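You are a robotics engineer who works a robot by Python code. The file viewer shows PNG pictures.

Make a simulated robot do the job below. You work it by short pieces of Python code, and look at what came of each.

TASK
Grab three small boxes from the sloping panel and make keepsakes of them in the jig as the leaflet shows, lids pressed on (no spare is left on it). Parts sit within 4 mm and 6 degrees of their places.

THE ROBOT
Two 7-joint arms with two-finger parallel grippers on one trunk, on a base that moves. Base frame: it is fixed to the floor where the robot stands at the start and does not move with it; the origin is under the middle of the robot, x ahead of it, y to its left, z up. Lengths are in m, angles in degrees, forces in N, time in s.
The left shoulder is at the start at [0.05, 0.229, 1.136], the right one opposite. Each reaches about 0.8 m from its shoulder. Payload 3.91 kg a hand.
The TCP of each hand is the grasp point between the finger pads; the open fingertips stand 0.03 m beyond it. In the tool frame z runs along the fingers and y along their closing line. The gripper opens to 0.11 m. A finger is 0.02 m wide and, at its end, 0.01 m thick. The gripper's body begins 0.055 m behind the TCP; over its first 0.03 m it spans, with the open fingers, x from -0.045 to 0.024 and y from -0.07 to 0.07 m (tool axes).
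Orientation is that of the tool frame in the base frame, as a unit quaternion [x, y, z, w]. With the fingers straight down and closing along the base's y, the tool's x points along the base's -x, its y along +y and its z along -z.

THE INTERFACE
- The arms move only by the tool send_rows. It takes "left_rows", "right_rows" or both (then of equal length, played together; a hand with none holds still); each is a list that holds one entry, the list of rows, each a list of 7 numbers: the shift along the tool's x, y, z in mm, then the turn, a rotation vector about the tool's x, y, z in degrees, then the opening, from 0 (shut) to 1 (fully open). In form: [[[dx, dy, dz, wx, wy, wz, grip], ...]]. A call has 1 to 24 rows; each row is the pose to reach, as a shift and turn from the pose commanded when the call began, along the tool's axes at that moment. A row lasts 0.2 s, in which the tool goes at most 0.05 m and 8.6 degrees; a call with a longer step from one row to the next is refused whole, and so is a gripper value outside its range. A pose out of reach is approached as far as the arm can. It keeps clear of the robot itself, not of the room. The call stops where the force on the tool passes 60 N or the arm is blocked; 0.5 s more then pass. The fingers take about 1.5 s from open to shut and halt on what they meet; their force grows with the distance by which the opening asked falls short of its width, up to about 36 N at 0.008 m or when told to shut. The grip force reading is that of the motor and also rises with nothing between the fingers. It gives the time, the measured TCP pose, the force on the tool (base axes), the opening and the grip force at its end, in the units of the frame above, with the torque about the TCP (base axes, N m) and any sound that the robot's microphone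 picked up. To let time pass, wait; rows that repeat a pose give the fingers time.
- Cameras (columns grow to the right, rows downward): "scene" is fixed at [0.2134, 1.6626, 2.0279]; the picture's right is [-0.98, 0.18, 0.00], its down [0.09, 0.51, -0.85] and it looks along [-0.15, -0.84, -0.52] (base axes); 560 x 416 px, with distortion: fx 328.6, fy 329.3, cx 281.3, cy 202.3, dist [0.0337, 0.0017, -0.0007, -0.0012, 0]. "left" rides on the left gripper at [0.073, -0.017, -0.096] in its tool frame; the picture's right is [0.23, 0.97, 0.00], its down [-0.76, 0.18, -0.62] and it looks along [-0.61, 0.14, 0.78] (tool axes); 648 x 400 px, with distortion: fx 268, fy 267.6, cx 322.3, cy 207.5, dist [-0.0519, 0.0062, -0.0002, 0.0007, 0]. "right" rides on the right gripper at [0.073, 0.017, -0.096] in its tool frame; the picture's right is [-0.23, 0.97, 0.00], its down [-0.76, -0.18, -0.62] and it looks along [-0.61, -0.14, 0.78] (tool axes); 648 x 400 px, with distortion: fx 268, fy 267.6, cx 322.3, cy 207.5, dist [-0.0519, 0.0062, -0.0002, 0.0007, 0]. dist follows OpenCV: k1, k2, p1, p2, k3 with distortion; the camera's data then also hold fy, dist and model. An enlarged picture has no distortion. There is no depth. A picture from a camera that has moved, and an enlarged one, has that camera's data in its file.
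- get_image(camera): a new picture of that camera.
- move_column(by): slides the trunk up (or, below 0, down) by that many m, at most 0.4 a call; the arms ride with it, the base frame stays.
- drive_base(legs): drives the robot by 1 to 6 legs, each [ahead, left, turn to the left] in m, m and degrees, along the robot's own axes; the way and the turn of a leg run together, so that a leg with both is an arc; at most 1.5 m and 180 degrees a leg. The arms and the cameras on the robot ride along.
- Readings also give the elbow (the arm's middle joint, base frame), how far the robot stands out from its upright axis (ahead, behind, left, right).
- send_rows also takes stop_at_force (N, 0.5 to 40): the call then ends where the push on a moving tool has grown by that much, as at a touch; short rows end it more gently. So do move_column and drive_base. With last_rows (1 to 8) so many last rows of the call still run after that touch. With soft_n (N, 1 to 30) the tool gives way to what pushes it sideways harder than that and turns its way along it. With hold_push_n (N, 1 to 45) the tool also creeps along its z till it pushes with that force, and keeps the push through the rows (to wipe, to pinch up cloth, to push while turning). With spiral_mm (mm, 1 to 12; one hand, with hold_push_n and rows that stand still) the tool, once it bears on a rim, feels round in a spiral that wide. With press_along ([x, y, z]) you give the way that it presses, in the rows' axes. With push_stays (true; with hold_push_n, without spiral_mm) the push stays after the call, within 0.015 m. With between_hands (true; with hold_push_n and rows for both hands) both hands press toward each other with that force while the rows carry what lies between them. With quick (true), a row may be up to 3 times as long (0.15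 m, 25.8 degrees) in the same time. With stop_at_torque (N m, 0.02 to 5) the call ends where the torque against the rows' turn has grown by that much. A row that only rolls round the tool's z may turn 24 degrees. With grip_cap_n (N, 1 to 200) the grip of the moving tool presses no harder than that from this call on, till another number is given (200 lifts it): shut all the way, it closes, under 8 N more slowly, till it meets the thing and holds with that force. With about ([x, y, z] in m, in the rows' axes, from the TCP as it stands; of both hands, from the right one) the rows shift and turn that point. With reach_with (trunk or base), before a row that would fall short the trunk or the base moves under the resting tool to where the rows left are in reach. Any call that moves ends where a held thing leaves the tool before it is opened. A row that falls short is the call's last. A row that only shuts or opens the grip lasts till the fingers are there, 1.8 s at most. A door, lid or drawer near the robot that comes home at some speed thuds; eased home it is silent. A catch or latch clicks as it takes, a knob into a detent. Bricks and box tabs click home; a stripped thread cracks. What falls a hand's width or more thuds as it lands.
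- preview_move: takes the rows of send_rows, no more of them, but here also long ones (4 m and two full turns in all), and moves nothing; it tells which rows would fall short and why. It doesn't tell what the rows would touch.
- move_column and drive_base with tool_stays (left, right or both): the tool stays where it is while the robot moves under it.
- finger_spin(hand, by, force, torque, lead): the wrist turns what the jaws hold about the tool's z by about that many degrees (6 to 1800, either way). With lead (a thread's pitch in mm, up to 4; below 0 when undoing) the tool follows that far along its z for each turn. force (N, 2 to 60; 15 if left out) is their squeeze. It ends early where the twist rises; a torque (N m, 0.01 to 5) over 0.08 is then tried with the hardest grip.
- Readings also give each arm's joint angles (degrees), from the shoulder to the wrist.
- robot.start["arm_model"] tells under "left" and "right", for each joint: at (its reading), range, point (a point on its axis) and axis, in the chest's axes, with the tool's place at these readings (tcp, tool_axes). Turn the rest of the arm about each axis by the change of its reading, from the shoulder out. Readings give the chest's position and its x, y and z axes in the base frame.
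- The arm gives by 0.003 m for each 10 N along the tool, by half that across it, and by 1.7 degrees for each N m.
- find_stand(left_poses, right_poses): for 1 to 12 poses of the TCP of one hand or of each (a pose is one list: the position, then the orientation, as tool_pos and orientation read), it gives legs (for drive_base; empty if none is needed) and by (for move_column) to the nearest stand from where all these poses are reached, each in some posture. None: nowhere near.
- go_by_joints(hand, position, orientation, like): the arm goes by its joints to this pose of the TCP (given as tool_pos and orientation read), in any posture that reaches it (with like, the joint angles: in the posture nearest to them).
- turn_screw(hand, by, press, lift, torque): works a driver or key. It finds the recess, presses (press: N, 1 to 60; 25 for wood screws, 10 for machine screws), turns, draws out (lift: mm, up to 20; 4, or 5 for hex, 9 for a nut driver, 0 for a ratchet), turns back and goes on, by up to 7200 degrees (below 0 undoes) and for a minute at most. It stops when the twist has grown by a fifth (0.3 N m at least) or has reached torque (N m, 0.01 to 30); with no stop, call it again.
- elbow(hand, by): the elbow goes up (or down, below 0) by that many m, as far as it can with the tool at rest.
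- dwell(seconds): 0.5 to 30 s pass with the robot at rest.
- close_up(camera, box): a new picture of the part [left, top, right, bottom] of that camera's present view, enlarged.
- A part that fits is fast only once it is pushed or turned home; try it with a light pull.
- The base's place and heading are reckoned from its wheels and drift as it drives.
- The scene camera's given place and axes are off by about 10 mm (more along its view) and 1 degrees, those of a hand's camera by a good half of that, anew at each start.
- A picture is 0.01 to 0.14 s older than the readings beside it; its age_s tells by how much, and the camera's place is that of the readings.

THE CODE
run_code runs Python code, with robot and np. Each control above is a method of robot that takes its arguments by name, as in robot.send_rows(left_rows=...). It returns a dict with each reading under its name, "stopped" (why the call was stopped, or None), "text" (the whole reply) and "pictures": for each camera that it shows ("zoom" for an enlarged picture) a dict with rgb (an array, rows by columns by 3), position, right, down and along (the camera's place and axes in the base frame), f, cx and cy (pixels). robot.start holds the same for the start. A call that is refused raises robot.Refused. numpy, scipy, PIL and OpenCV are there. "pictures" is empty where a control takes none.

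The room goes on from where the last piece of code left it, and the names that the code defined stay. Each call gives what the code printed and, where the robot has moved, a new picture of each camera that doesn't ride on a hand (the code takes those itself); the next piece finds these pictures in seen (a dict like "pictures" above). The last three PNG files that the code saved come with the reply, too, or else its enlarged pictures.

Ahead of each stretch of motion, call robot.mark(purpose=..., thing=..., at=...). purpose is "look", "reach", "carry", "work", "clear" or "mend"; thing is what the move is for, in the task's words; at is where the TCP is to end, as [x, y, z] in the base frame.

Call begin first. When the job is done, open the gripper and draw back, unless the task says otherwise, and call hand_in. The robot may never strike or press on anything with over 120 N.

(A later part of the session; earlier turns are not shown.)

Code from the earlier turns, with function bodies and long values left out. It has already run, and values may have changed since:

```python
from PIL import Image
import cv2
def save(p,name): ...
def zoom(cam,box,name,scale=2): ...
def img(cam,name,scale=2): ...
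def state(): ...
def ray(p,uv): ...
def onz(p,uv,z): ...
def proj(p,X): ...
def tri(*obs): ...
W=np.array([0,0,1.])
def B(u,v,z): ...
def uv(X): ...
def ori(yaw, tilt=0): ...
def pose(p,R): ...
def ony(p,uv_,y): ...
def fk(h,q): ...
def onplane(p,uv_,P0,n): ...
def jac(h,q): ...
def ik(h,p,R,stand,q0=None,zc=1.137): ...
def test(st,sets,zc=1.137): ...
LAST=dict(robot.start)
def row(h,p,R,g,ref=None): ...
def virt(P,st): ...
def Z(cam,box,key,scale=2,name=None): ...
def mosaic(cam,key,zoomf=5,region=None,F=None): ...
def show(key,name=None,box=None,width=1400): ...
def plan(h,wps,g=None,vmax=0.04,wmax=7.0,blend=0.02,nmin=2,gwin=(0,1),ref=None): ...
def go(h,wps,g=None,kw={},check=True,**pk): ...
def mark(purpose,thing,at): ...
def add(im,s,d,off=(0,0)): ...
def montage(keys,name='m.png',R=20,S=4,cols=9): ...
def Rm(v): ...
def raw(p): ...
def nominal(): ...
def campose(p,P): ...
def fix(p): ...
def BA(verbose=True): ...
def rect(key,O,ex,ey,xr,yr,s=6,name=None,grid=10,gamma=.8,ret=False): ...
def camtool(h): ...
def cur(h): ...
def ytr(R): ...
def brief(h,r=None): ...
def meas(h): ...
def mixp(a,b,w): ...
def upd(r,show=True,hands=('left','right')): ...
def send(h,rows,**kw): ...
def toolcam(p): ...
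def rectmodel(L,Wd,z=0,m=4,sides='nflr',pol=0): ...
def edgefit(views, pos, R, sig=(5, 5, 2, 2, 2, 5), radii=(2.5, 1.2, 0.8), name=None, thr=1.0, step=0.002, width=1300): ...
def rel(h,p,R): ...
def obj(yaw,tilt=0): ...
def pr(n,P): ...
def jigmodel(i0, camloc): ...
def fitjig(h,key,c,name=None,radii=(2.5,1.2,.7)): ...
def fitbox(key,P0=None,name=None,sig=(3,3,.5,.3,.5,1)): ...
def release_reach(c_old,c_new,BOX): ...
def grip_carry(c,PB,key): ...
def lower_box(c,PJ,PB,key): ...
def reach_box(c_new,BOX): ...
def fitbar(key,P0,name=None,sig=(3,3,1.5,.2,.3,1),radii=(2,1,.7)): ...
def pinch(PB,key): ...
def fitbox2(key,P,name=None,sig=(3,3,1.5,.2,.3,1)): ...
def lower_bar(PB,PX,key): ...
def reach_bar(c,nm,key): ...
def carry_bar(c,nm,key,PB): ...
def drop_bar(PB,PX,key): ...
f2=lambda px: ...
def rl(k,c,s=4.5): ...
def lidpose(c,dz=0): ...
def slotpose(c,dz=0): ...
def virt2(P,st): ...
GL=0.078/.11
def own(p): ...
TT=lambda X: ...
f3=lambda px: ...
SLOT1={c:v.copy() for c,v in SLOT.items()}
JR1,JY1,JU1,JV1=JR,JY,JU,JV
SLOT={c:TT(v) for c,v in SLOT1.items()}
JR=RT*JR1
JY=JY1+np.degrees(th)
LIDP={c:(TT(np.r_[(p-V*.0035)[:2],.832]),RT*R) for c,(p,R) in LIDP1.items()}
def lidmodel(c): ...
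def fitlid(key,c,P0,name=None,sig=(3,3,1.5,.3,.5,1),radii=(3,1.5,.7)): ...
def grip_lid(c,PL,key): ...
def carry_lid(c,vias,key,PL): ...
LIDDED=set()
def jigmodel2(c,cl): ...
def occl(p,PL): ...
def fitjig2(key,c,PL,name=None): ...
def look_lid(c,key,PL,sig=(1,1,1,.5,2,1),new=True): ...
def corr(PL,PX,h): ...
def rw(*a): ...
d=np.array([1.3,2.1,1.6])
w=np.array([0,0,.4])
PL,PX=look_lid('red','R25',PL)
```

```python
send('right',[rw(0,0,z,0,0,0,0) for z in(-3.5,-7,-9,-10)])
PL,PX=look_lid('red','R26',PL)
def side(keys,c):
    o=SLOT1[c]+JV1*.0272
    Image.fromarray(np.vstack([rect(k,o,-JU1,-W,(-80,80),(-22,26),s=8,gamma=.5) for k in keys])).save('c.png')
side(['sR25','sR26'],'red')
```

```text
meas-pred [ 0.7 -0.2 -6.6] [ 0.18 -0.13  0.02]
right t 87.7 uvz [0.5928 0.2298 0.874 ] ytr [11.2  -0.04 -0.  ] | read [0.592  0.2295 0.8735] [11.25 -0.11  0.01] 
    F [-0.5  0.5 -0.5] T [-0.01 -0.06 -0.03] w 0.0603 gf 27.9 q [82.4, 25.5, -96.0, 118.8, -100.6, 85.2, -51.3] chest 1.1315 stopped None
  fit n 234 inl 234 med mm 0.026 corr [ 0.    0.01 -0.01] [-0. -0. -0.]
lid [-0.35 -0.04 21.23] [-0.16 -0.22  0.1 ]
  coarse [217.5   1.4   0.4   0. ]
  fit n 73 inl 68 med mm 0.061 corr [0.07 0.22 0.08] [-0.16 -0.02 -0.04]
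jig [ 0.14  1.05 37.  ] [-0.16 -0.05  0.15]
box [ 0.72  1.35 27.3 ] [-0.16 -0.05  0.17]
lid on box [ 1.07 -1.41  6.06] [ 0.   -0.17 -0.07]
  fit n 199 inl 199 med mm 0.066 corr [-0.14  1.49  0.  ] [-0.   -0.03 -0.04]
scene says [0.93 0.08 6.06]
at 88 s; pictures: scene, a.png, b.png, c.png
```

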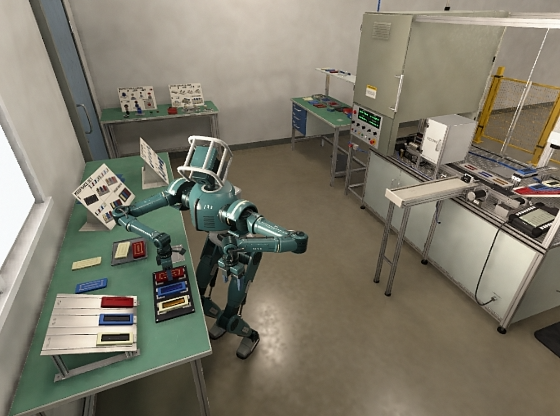

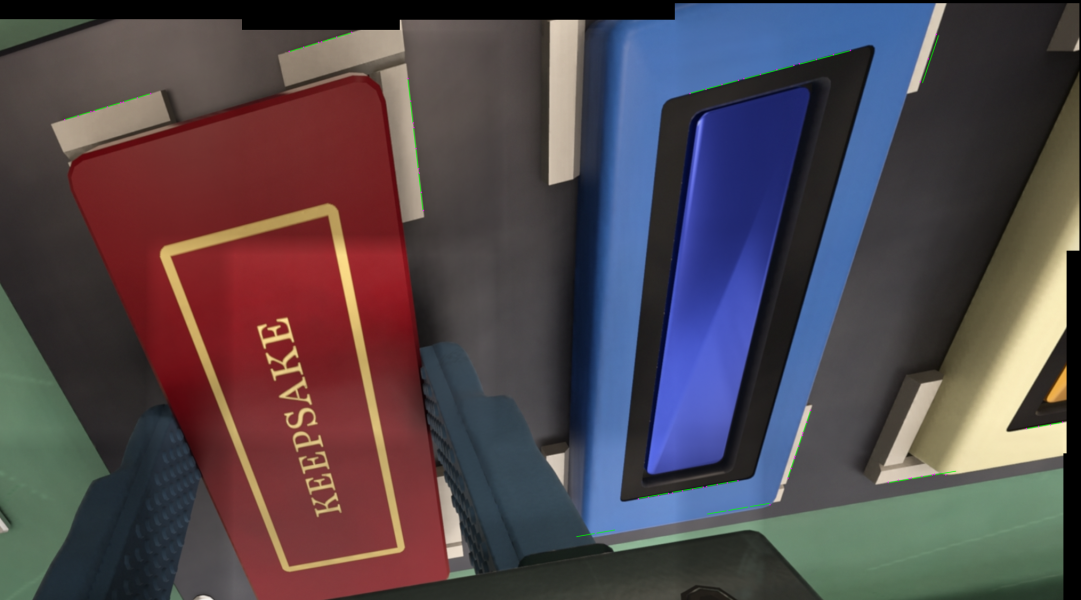

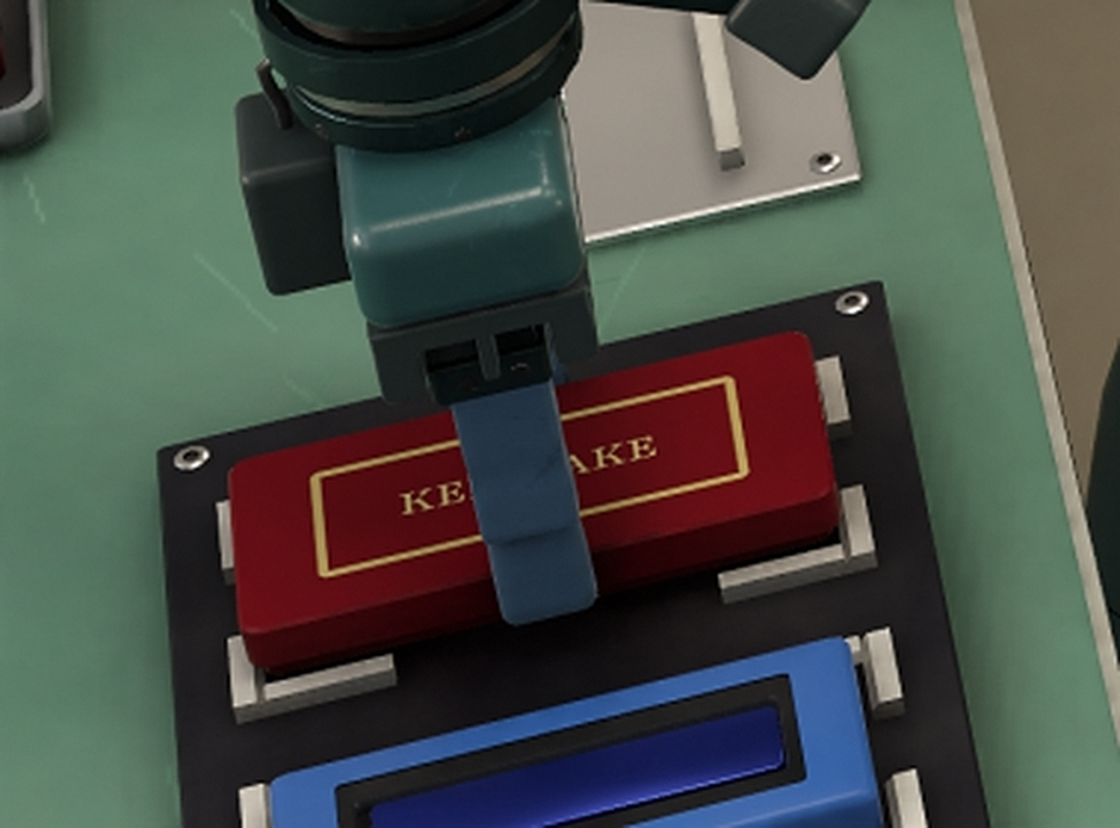

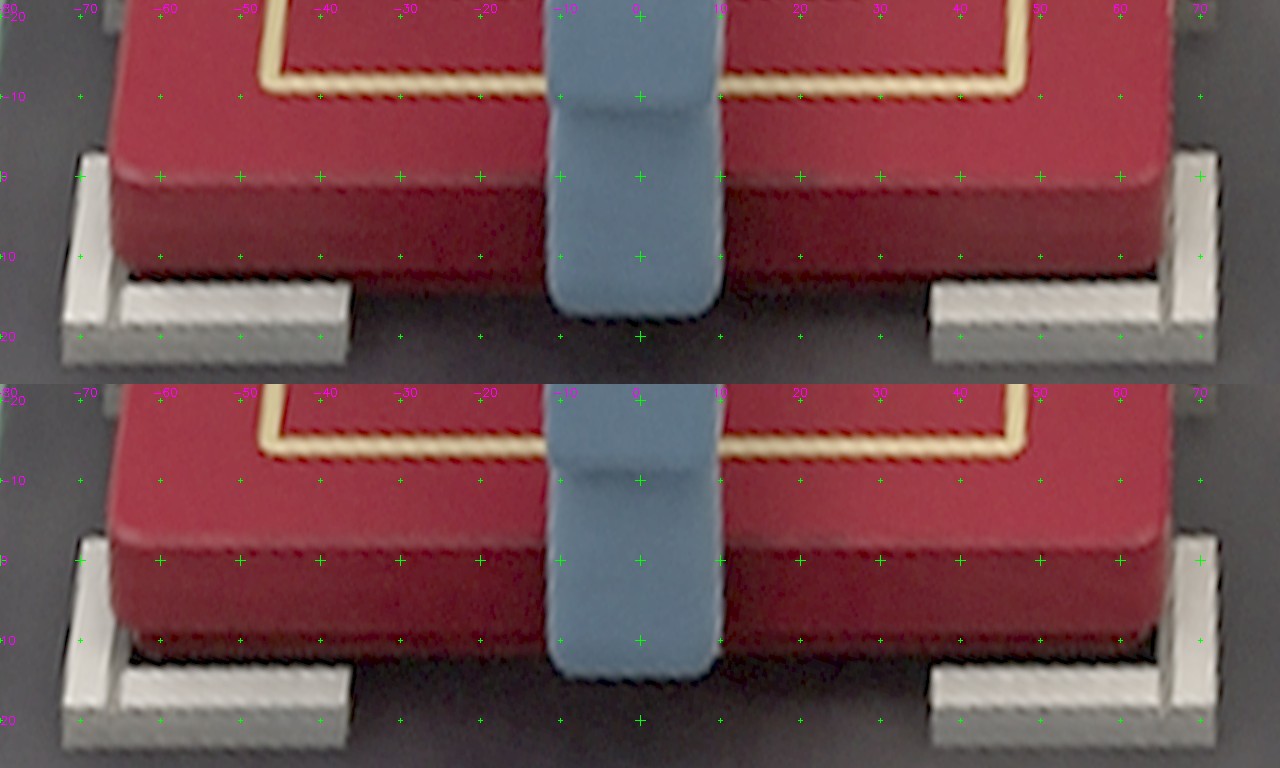

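```python
def seat_release(c,dx,dy,dz,key,PL):
    send('right',[rw(dx*.7,dy*.7,dz*.45,0,0,0,0),rw(dx,dy,dz*.8,0,0,0,0),rw(dx,dy,dz,0,0,0,0)])
    mark('clear',c+' lid',cur('right')[0]+W*.06)
    send('right',[rw(0,0,0,0,0,0,GL)])
    return look_lid(c,key,(PL[0]-[0,0,.001],PL[1]),sig=(2,2,2,.5,2,1))
def reach_lid(c,vias,key):
    p0,R0=cur('right'); tgt,R1_=lidpose(c,.016)
    mark('reach',c+' lid',lidpose(c)[0])
    go('right',[(np.r_[p0[:2],.94],R0)]+vias+[(tgt+W*.055,R1_),(tgt,R1_)],blend=.035)
    mosaic('right',key,zoomf=4,region=(130,0,520,280))
    P=rel('right',*LIDP[c]); pr('pred',P); P=fitlid(key,c,P,radii=(7,4,2),sig=(6,6,2,.2,.3,2)); PL=fitlid(key,c,P,'c.png',radii=(1.5,.7)); pr('lid',PL); return PL
PL,PX=seat_release('red',.4,.7,4.6,'R27',PL); LIDDED.add('red')
assert (PX[1].inv().apply(PL[0]-PX[0]))[2]<.0036
PL=reach_lid('blue',[],'R28')
```

```text
meas-pred [-1.2  0.5  1. ] [-0.    0.02 -0.  ]
right t 88.5 uvz [0.5917 0.2308 0.8699] ytr [11.19 -0.03 -0.  ] | read [0.5908 0.2307 0.8695] [11.25 -0.11  0.01] 
    F [-0.7 -1.6  2.8] T [-0.03  0.01 -0.04] w 0.0603 gf 28.6 q [82.1, 25.2, -96.3, 118.4, -101.0, 85.0, -51.3] chest 1.1316 stopped None
meas-pred [ 0.7  0.  -0. ] [0.03 0.07 0.01]
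right t 89.1 uvz [0.5921 0.2308 0.8699] ytr [11.21  0.01  0.  ] | read [0.5918 0.2308 0.8697] [11.25 -0.    0.  ] 
    F [-0.1 -0.8 -0.4] T [0.   0.01 0.  ] w 0.0779 gf 0.1 q [82.0, 25.2, -96.4, 118.4, -101.1, 85.0, -51.3] chest 1.1315 stopped None
   >> left_mean force: [0.14, 0.3, -0.25]
   >> right_mean force: [0.17, -0.5, 1.33]
  fit n 234 inl 234 med mm 0.026 corr [ 0.04 -0.03  0.08] [ 0.01 -0.03 -0.01]
lid [-0.39 -0.07 20.16] [-0.15 -0.25  0.09]
  coarse [255.8   1.4   0.8   0. ]
  fit n 75 inl 72 med mm 0.06 corr [-0.07 -0.17 -0.01] [-0.16 -0.02 -0.03]
jig [-0.35  0.08 32.98] [-0.16 -0.01  0.15]
box [ 0.23  0.37 23.28] [-0.16 -0.01  0.17]
lid on box [ 0.62 -0.45  3.12] [ 0.01 -0.25 -0.09]
  fit n 196 inl 192 med mm 0.067 corr [-0.17  1.02  0.  ] [-0.01 -0.06 -0.  ]
scene says [0.45 0.57 3.12]
meas-pred [-0.4  1.3 -2.5] [ 0.14 -0.2   0.  ]
right t 92.3 uvz [0.9565 0.1534 0.867 ] ytr [10.73 -0.2   0.  ] | read [0.9564 0.1533 0.8667] [10.78 -0.23  0.02] 
    F [-0.1 -0.3 -0.4] T [ 0.   -0.04  0.01] w 0.0779 gf 0.0 q [82.1, 37.9, -90.5, 58.7, -92.4, 82.3, -124.0] chest 1.1321 stopped None
pred [-0.55 -1.25 35.04] [-0.   -0.2  -0.14]
  fit n 234 inl 234 med mm 0.019 corr [ 1.3  -0.97  0.25] [ 0.  -0.2 -0.1]
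  fit n 234 inl 234 med mm 0.026 corr [ 0.    0.   -0.02] [-0.04 -0.05  0.  ]
lid [-1.84 -2.23 34.8 ] [-0.04 -0.46 -0.25]
at 92 s; pictures: scene, a.png, b.png, c.png
```

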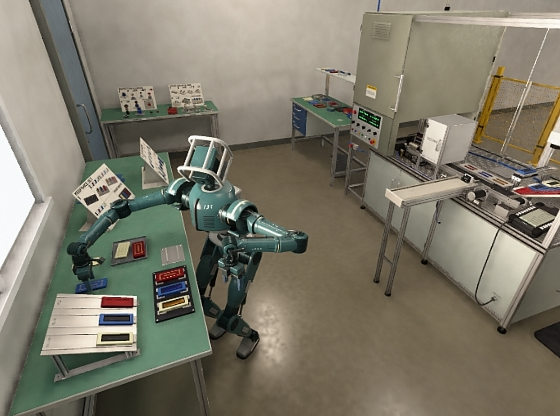

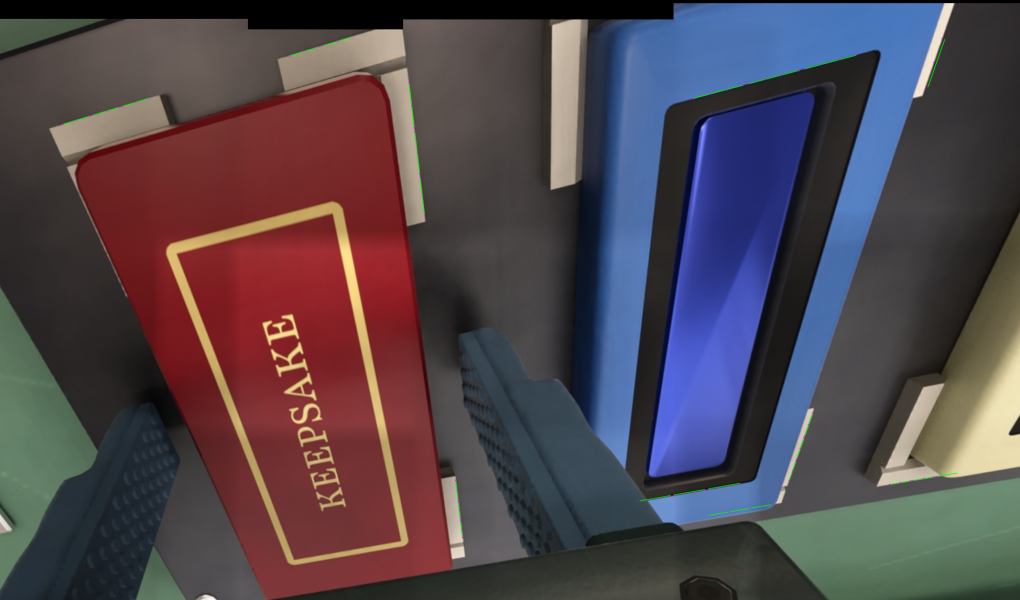

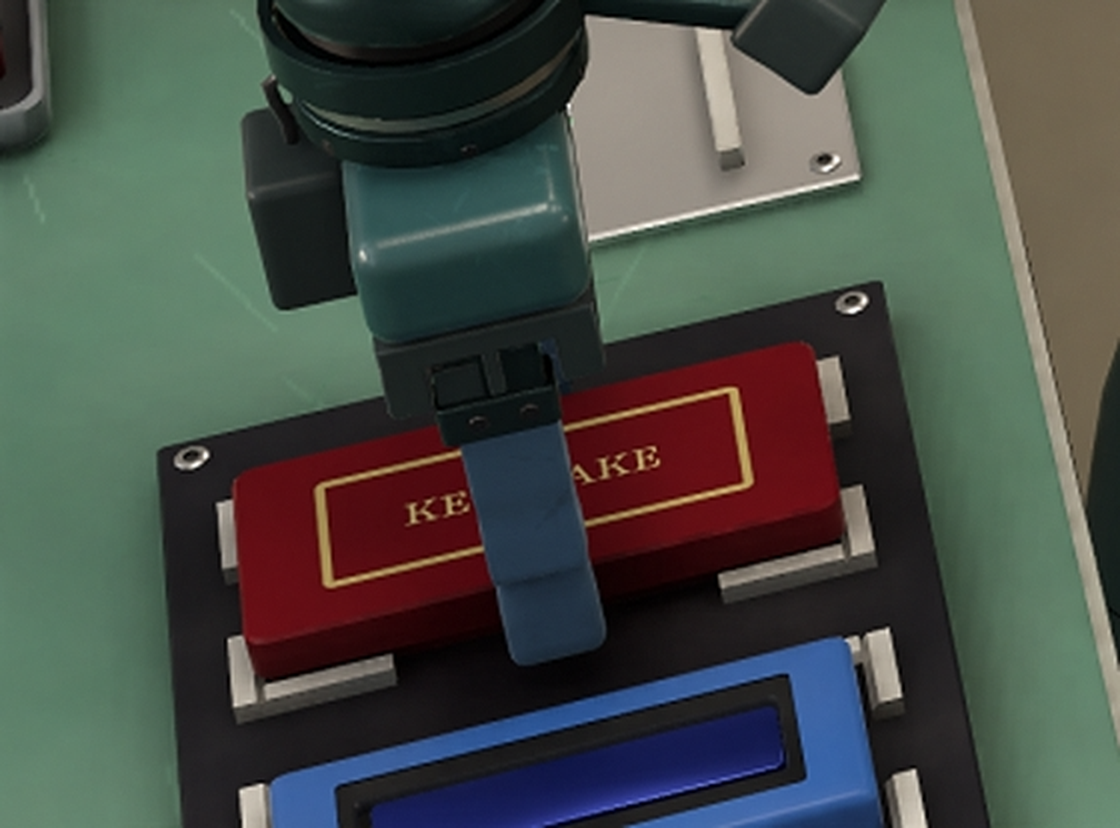

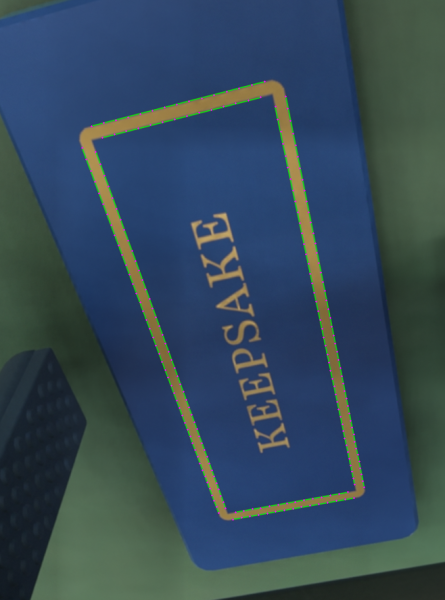

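```python
PL=grip_lid('blue',PL,'R29')
assert .058<LAST['right_grip_width']<.063
PL,PX=carry_lid('blue',[(B(.74,.225,.935),ori(JY))],'R30',PL)
```

```text
meas-pred [-2.   0.1 -0.8] [-0.05 -0.12 -0.03]
right t 93.6 uvz [0.9563 0.1513 0.853 ] ytr [10.44 -0.32 -0.03] | read [0.9561 0.1516 0.8524] [10.44 -0.34  0.03] 
    F [-0.2 -0.1 -0.7] T [-0.07  0.02  0.01] w 0.0605 gf 22.9 q [80.8, 37.5, -90.6, 57.6, -92.7, 81.0, -124.3] chest 1.1321 stopped None
  fit n 234 inl 234 med mm 0.029 corr [ 0.24 -0.05 -0.06] [-0.06 -0.47  0.03]
lid [-0.24 -0.05 21.66] [-0.06 -0.47  0.03]
meas-pred [-0.3  1.3  3.7] [-0.04 -0.01  0.18]
right t 97.0 uvz [0.5933 0.3295 0.892 ] ytr [11.35 -0.01  0.18] | read [0.5929 0.3295 0.8923] [11.36  0.02  0.23] 
    F [-0.4  0.6  0.4] T [-0.01  0.01  0.01] w 0.0602 gf 28.0 q [84.5, 10.0, -93.6, 96.9, -96.1, 85.9, -58.2] chest 1.1338 stopped None
  fit n 234 inl 234 med mm 0.044 corr [ 0.   -0.01  0.01] [ 0.01 -0.    0.01]
lid [-0.24 -0.06 21.66] [-0.05 -0.47  0.04]
  coarse [304.7   1.8   0.8   0. ]
  fit n 84 inl 81 med mm 0.057 corr [-0.05 -0.09  0.34] [-0.1  -0.07  0.01]
jig [ 1.93 -0.48 54.67] [-0.28 -0.08  0.05]
box [ 1.27 -0.72 44.97] [-0.28 -0.08  0.26]
lid on box [ 1.55  0.54 23.31] [ 0.23 -0.39 -0.23]
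  fit n 204 inl 194 med mm 0.066 corr [-0.17  0.47  0.  ] [ 0.01 -0.17 -0.02]
scene says [ 1.39  1.01 23.31]
at 97 s; pictures: scene, a.png, b.png
```

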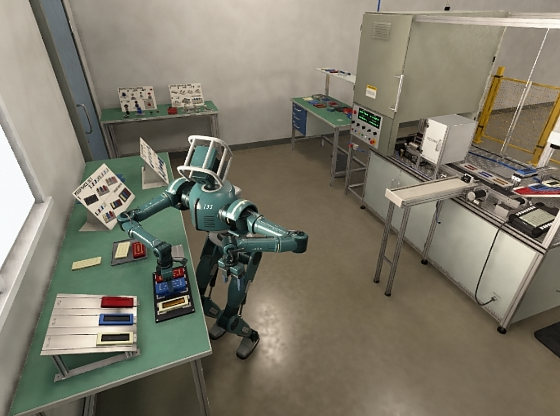

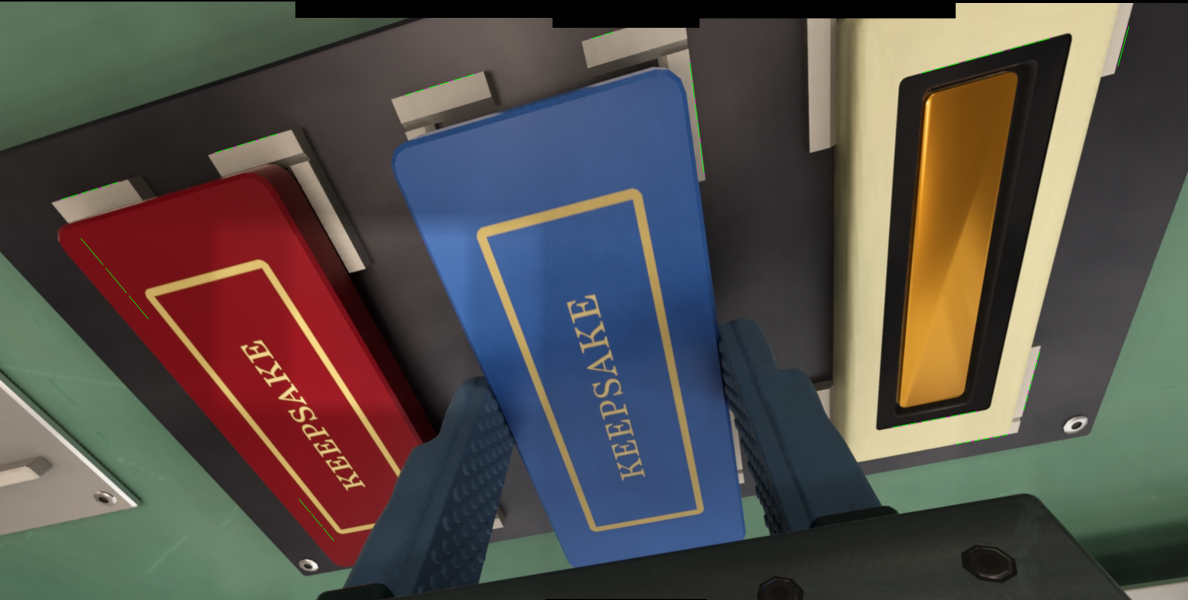

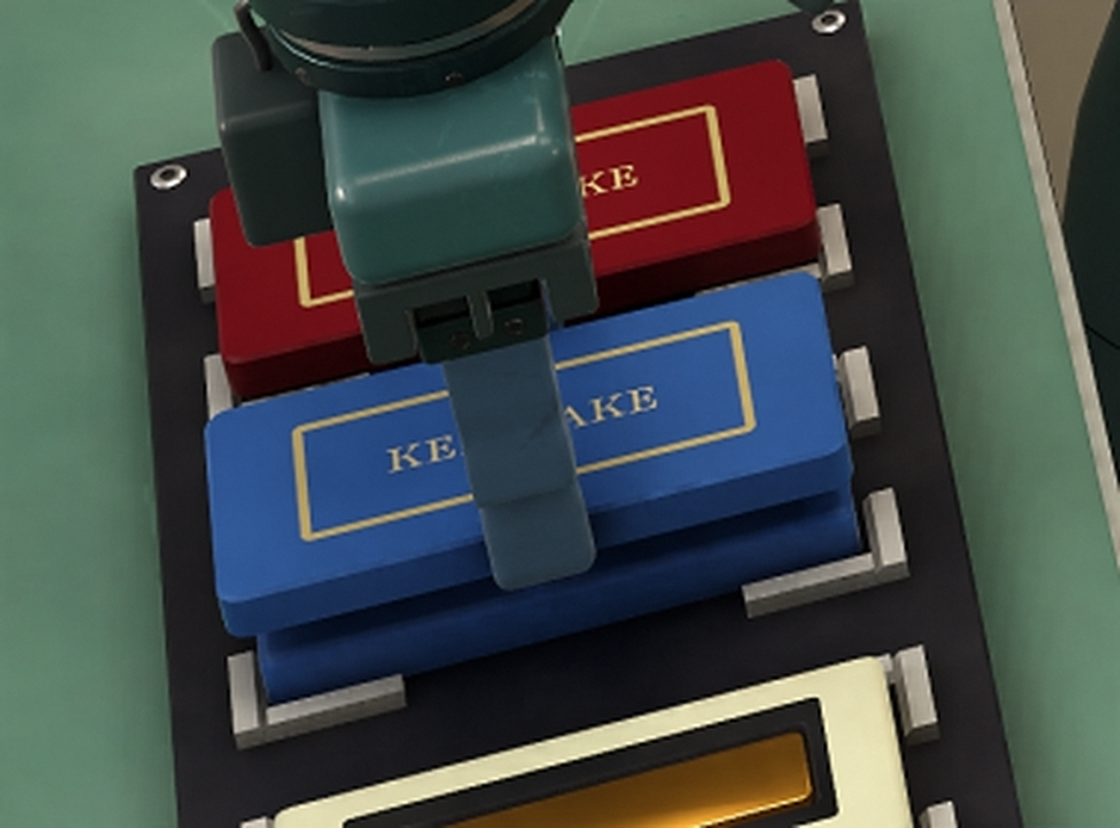

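```python
d,w=corr(PL,PX,13.3); w=w*[.8,.8,1]
send('right',[rw(d[:2]*a,d[2]*t,w*a,0) for a,t in((.35,.28),(.7,.58),(.9,.82),(1,.95),(1,1))])
PL,PX=look_lid('blue','R31',PL)
```

```text
corr [ 1.3874 -0.5062 10.0073] [ 0.2294  0.395  -0.2237]
meas-pred [ 3.1 -1.8 -2.3] [-0.22  0.15  0.26]
right t 98.1 uvz [0.5951 0.3272 0.8796] ytr [11.36 -0.18  0.26] | read [0.595 0.327 0.879] [11.36 -0.21  0.25] 
    F [1.  0.2 4.1] T [-0.07  0.16  0.02] w 0.0602 gf 28.5 q [83.4, 10.2, -94.4, 96.6, -97.1, 85.0, -58.6] chest 1.1339 stopped None
  fit n 234 inl 234 med mm 0.042 corr [-0.    0.01  0.01] [-0.01  0.05 -0.  ]
lid [-0.24 -0.05 21.65] [-0.06 -0.42  0.04]
  coarse [302.    1.4   0.    0.5]
  fit n 84 inl 71 med mm 0.056 corr [ 0.02 -0.02 -0.11] [-0.1  -0.12 -0.03]
jig [ 3.07  1.06 43.3 ] [-0.36 -0.3  -0.  ]
box [ 2.45  0.84 33.59] [-0.36 -0.3   0.21]
lid on box [ 2.75 -0.97 11.93] [ 0.3  -0.12 -0.18]
  fit n 200 inl 197 med mm 0.067 corr [-0.11  0.59  0.  ] [ 0.   -0.11  0.04]
scene says [ 2.64 -0.38 11.93]
at 98 s; pictures: scene, a.png, b.png
```

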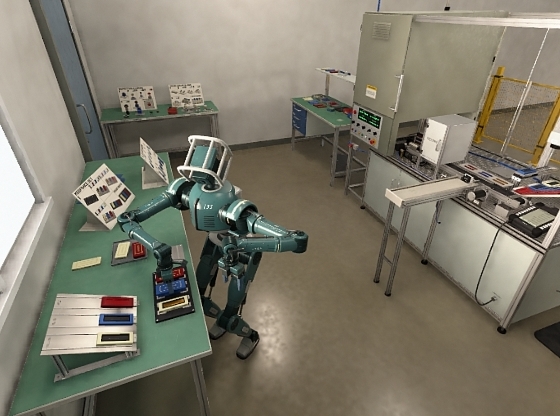

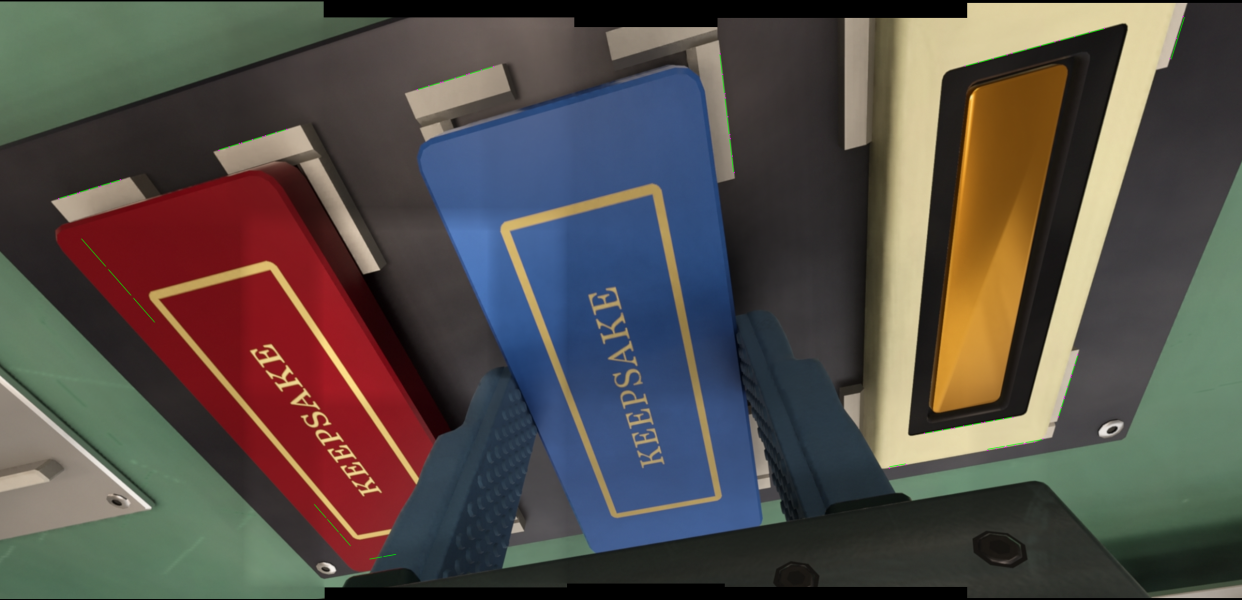

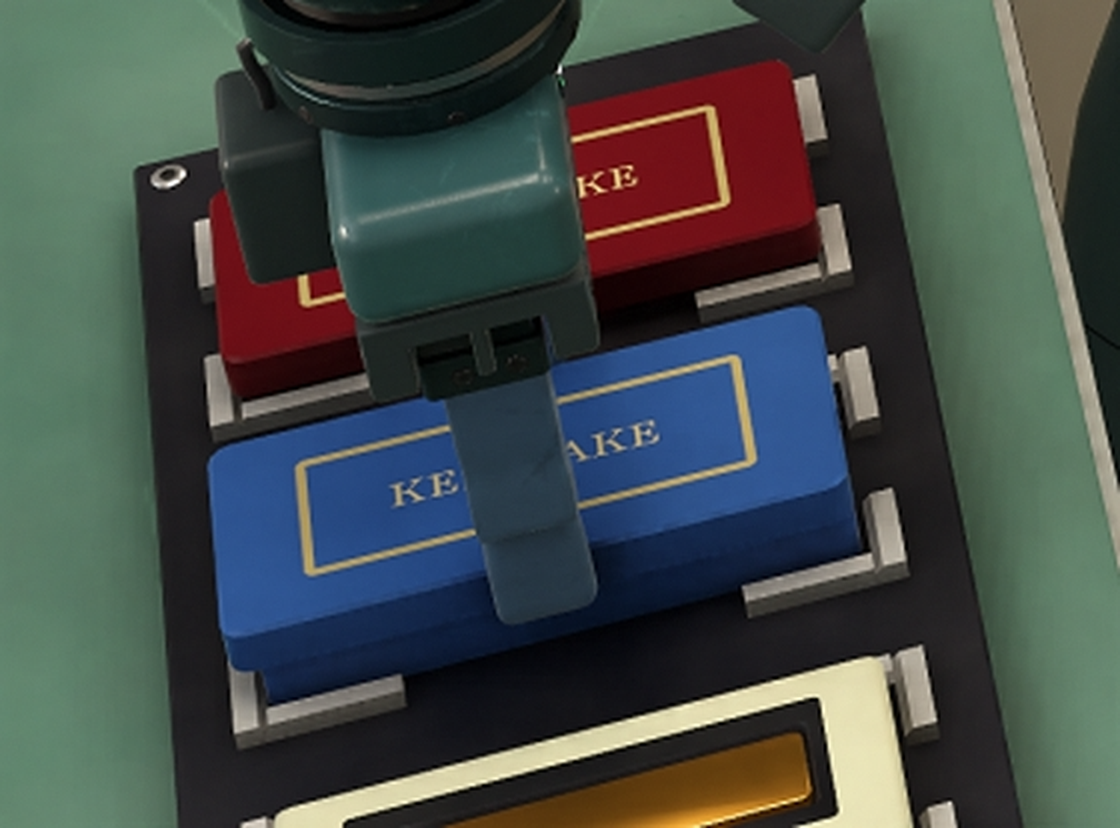

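```python
send('right',[rw(3.0*a,.8*a,z,.2*a,.1*a,-.1*a,0) for a,z in((.15,-1),(.45,-1.4),(.72,-1.4),(.92,-1.2),(1,-.9))])
PL,PX=look_lid('blue','R32',PL)
```

```text
meas-pred [ 0.5 -0.1 -1.3] [-0.2  -0.13 -0.35]
right t 99.6 uvz [0.5923 0.3279 0.8799] ytr [11.36 -0.34 -0.12] | read [0.5927 0.3268 0.8797] [11.25 -0.38 -0.31] 
    F [-0.3  0.2  0. ] T [ 0.01 -0.    0.01] w 0.0602 gf 28.3 q [83.3, 9.8, -94.5, 96.3, -96.8, 85.2, -58.5] chest 1.1338 stopped None
  fit n 234 inl 234 med mm 0.041 corr [ 0.01 -0.   -0.01] [-0.02  0.04  0.  ]
lid [-0.25 -0.05 21.65] [-0.08 -0.38  0.04]
  coarse [308.4   1.8   0.4  -1. ]
  fit n 77 inl 73 med mm 0.04 corr [-0.01  0.15 -0.06] [-0.11 -0.07 -0.  ]
jig [ 0.61  1.17 42.01] [ 0.01 -0.41  0.02]
box [ 0.01  0.89 32.31] [ 0.01 -0.41  0.24]
lid on box [ 0.33 -0.94 10.65] [-0.09  0.03 -0.2 ]
  fit n 200 inl 194 med mm 0.071 corr [0.01 0.47 0.  ] [-0.02  0.2   0.09]
scene says [ 0.34 -0.47 10.65]
at 100 s; pictures: scene, a.png, b.png
```

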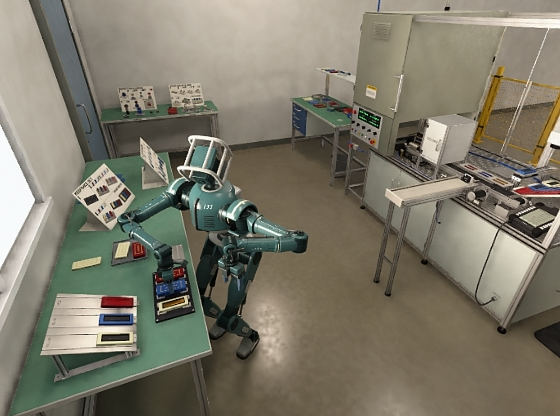

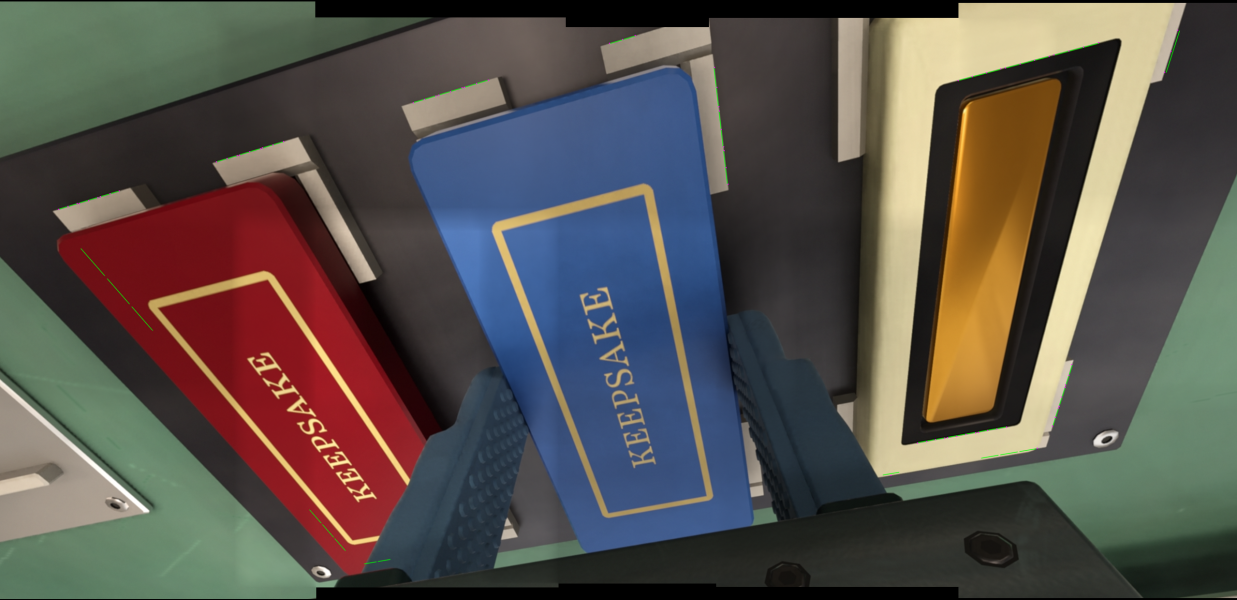

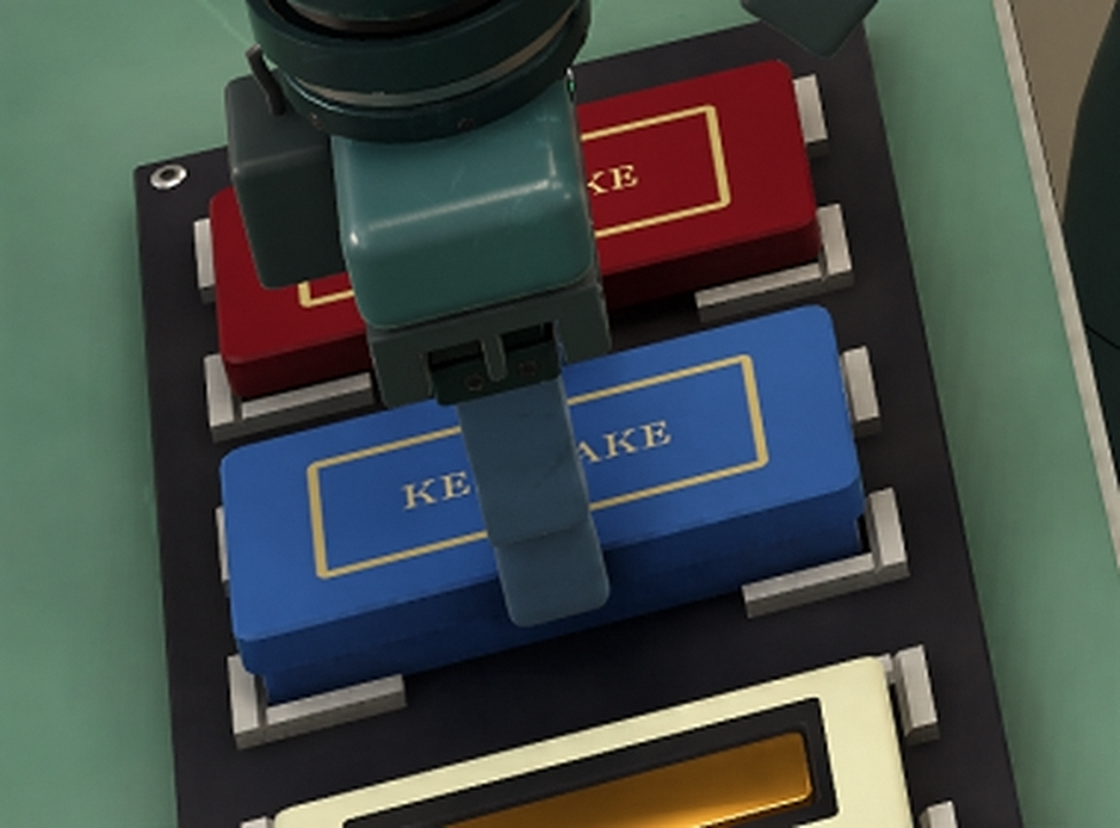

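```python
mark('work','blue lid',SLOT['blue']+W*.024)
send('right',[rw(min(1.1,.4+z*.25),min(1.1,.5+z*.25),z,0,0,-.15,0) for z in(1,2.5,4.2,6,8,10,12,13.5,14)],stop_at_force=30)
PL,PX=look_lid('blue','R33',PL)
```

```text
meas-pred [-0.5  0.4  5.3] [ 0.3   0.14 -0.03]
right t 101.5 uvz [0.5906 0.3294 0.8712] ytr [11.8  -0.2  -0.15] | read [0.5904 0.329  0.8715] [11.82 -0.25 -0.2 ] 
    F [-0.3 -2.1  9.9] T [ 0.02 -0.1   0.02] w 0.0602 gf 28.5 q [82.6, 9.3, -95.2, 95.8, -97.7, 84.4, -58.9] chest 1.1355 stopped None
   >> heard: snap
  fit n 234 inl 234 med mm 0.045 corr [ 0.   -0.01 -0.  ] [-0.   -0.02  0.  ]
lid [-0.26 -0.06 21.66] [-0.08 -0.4   0.04]
  coarse [325.3   1.8   0.8   1. ]
  fit n 107 inl 81 med mm 0.075 corr [-0.2  -0.21 -0.32] [ 0.22 -0.06 -0.07]
jig [-0.73 -0.28 35.59] [ 0.37 -0.26 -0.49]
box [-1.35 -0.64 25.89] [ 0.37 -0.26 -0.28]
lid on box [-1.08  0.6   4.24] [-0.45 -0.14  0.32]
  fit n 197 inl 194 med mm 0.066 corr [-0.2   2.05  0.  ] [-0.01  0.29  0.24]
scene says [-1.28  2.65  4.24]
at 102 s; pictures: scene, a.png, b.png
```

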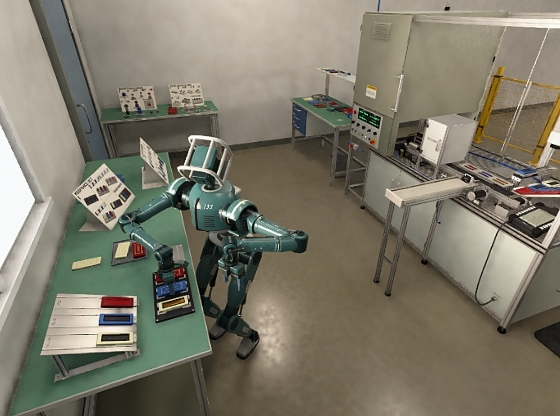

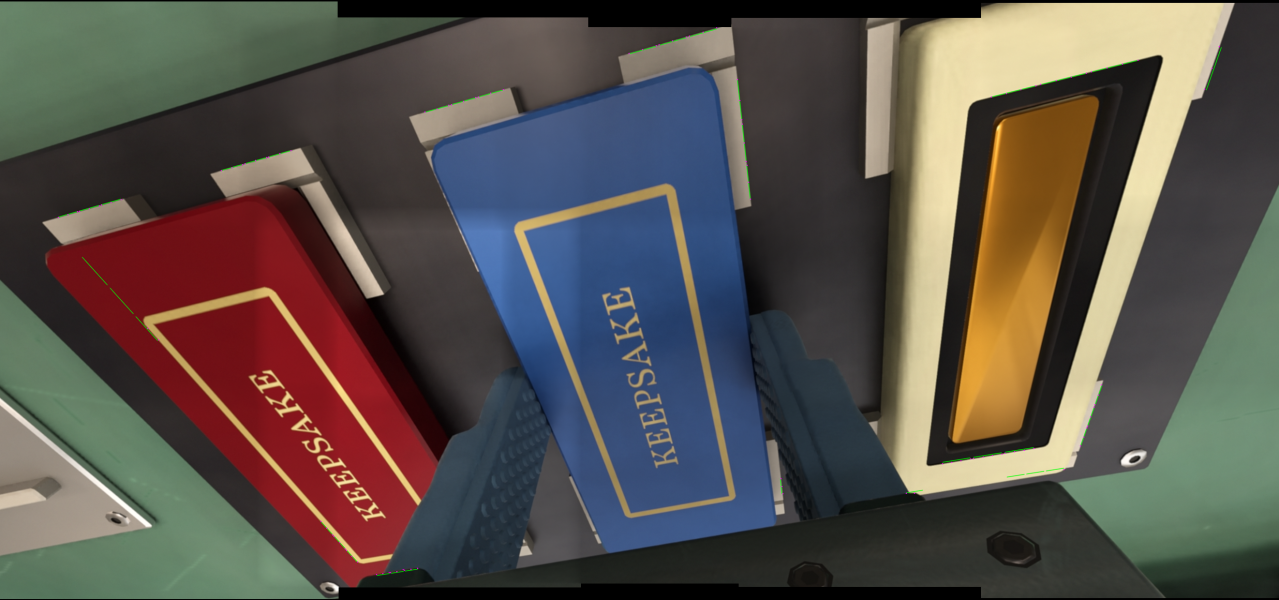

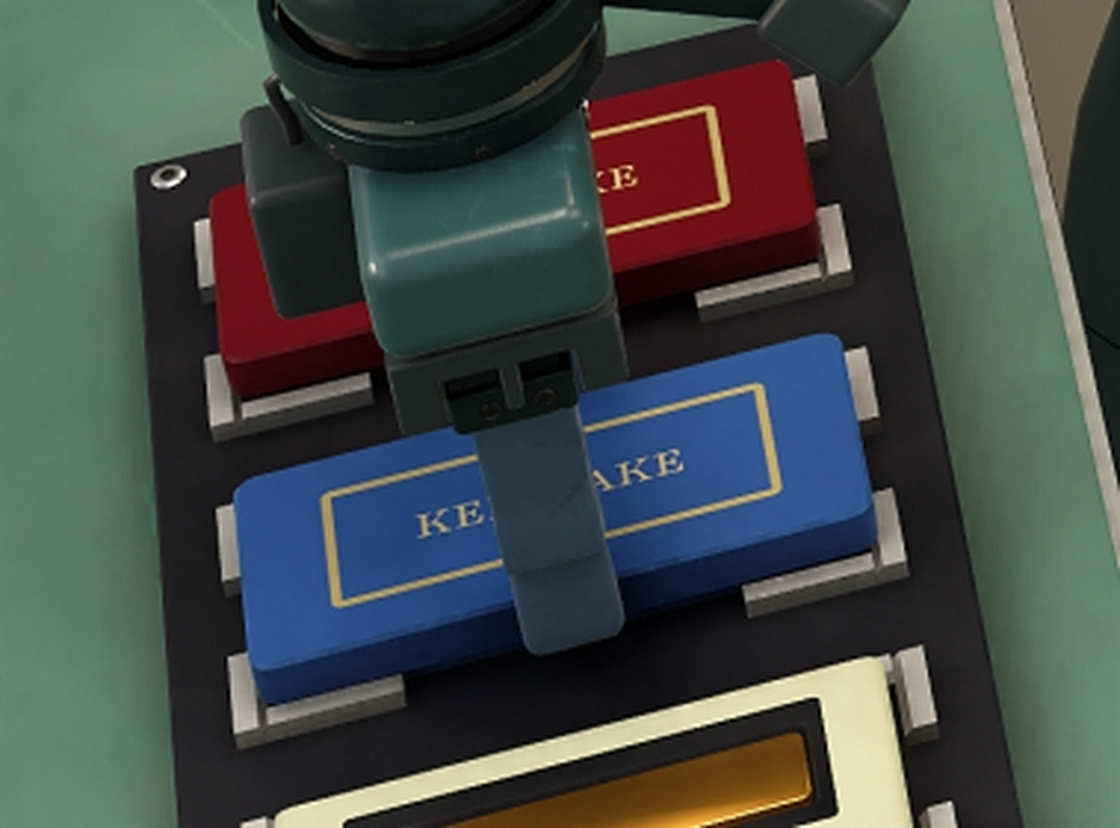

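```python
_occl=occl
def occl(p,PL):
    m=_occl(p,PL); b=np.array([[x,y,z] for x in(-.03,.026) for y in(-.072,.072) for z in(-.052,-.06)]); b2=np.array([[x,y,z] for x in(-.012,.014) for y in(-.055,.055) for z in(-.036,-.05)])
    for k in(b,b2): cv2.fillConvexPoly(m,cv2.convexHull(proj(p,k).astype(np.int32)),1)
    for c2 in LIDDED:
        P=rel('right',SLOT[c2]+W*.003,JR); k=P[0]+P[1].apply([[x,y,0] for x in(-.064,.067) for y in(-.031,.031)])
        if ((k-p['position'])@p['along']).min()>.01: cv2.fillConvexPoly(m,cv2.convexHull(proj(p,k).astype(np.int32)),1)
    return m
PL,PX=look_lid('blue','R33',PL,new=False)
send('right',[rw(-.3*a,-.4*a,z,0,0,.3*a,0) for a,z in((.3,-3),(.7,-6),(1,-7.5),(1,-8.2))])
PL,PX=look_lid('blue','R34',PL); side(['sR33','sR34'],'blue')
```

```text
fit n 234 inl 234 med mm 0.041 corr [-0.  0.  0.] [ 0.  0. -0.]
lid [-0.25 -0.06 21.65] [-0.07 -0.4   0.04]
  coarse [244.3   1.8   0.8   1.5]
  fit n 70 inl 63 med mm 0.034 corr [-0.22 -0.23  0.71] [-0.02 -0.01 -0.05]
jig [-0.7  -0.3  35.07] [ 0.13 -0.2  -0.47]
box [-1.34 -0.62 25.36] [ 0.13 -0.2  -0.25]
lid on box [-1.07  0.56  3.71] [-0.2  -0.19  0.29]
  fit n 199 inl 194 med mm 0.067 corr [-0.17  1.52  0.  ] [-0.01  0.29  0.24]
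scene says [-1.25  2.08  3.72]
meas-pred [-1.5 -1.  -5.8] [-0.1   0.02  0.05]
right t 102.6 uvz [0.5895 0.328  0.8736] ytr [11.41 -0.18 -0.1 ] | read [0.5894 0.3275 0.8733] [11.48 -0.24 -0.09] 
    F [ 0.2 -0.9 -0.9] T [ 0.02  0.01 -0.02] w 0.0602 gf 28.3 q [82.8, 9.5, -95.0, 96.3, -97.5, 84.7, -58.1] chest 1.1337 stopped None
  fit n 234 inl 234 med mm 0.045 corr [-0.    0.01  0.01] [0. 0. 0.]
lid [-0.25 -0.05 21.65] [-0.07 -0.39  0.04]
  coarse [270.4   2.6   0.    0.5]
  fit n 70 inl 66 med mm 0.023 corr [ 0.02  0.12 -0.09] [-0.05 -0.02  0.  ]
jig [-1.28  0.59 37.27] [ 0.05 -0.2  -0.02]
box [-1.91  0.3  27.57] [ 0.05 -0.2   0.2 ]
lid on box [-1.64 -0.34  5.93] [-0.13 -0.2  -0.16]
  fit n 199 inl 195 med mm 0.067 corr [-0.16  1.16  0.  ] [-0.01  0.1   0.07]
scene says [-1.81  0.83  5.93]
at 103 s; pictures: scene, a.png, b.png, c.png
```

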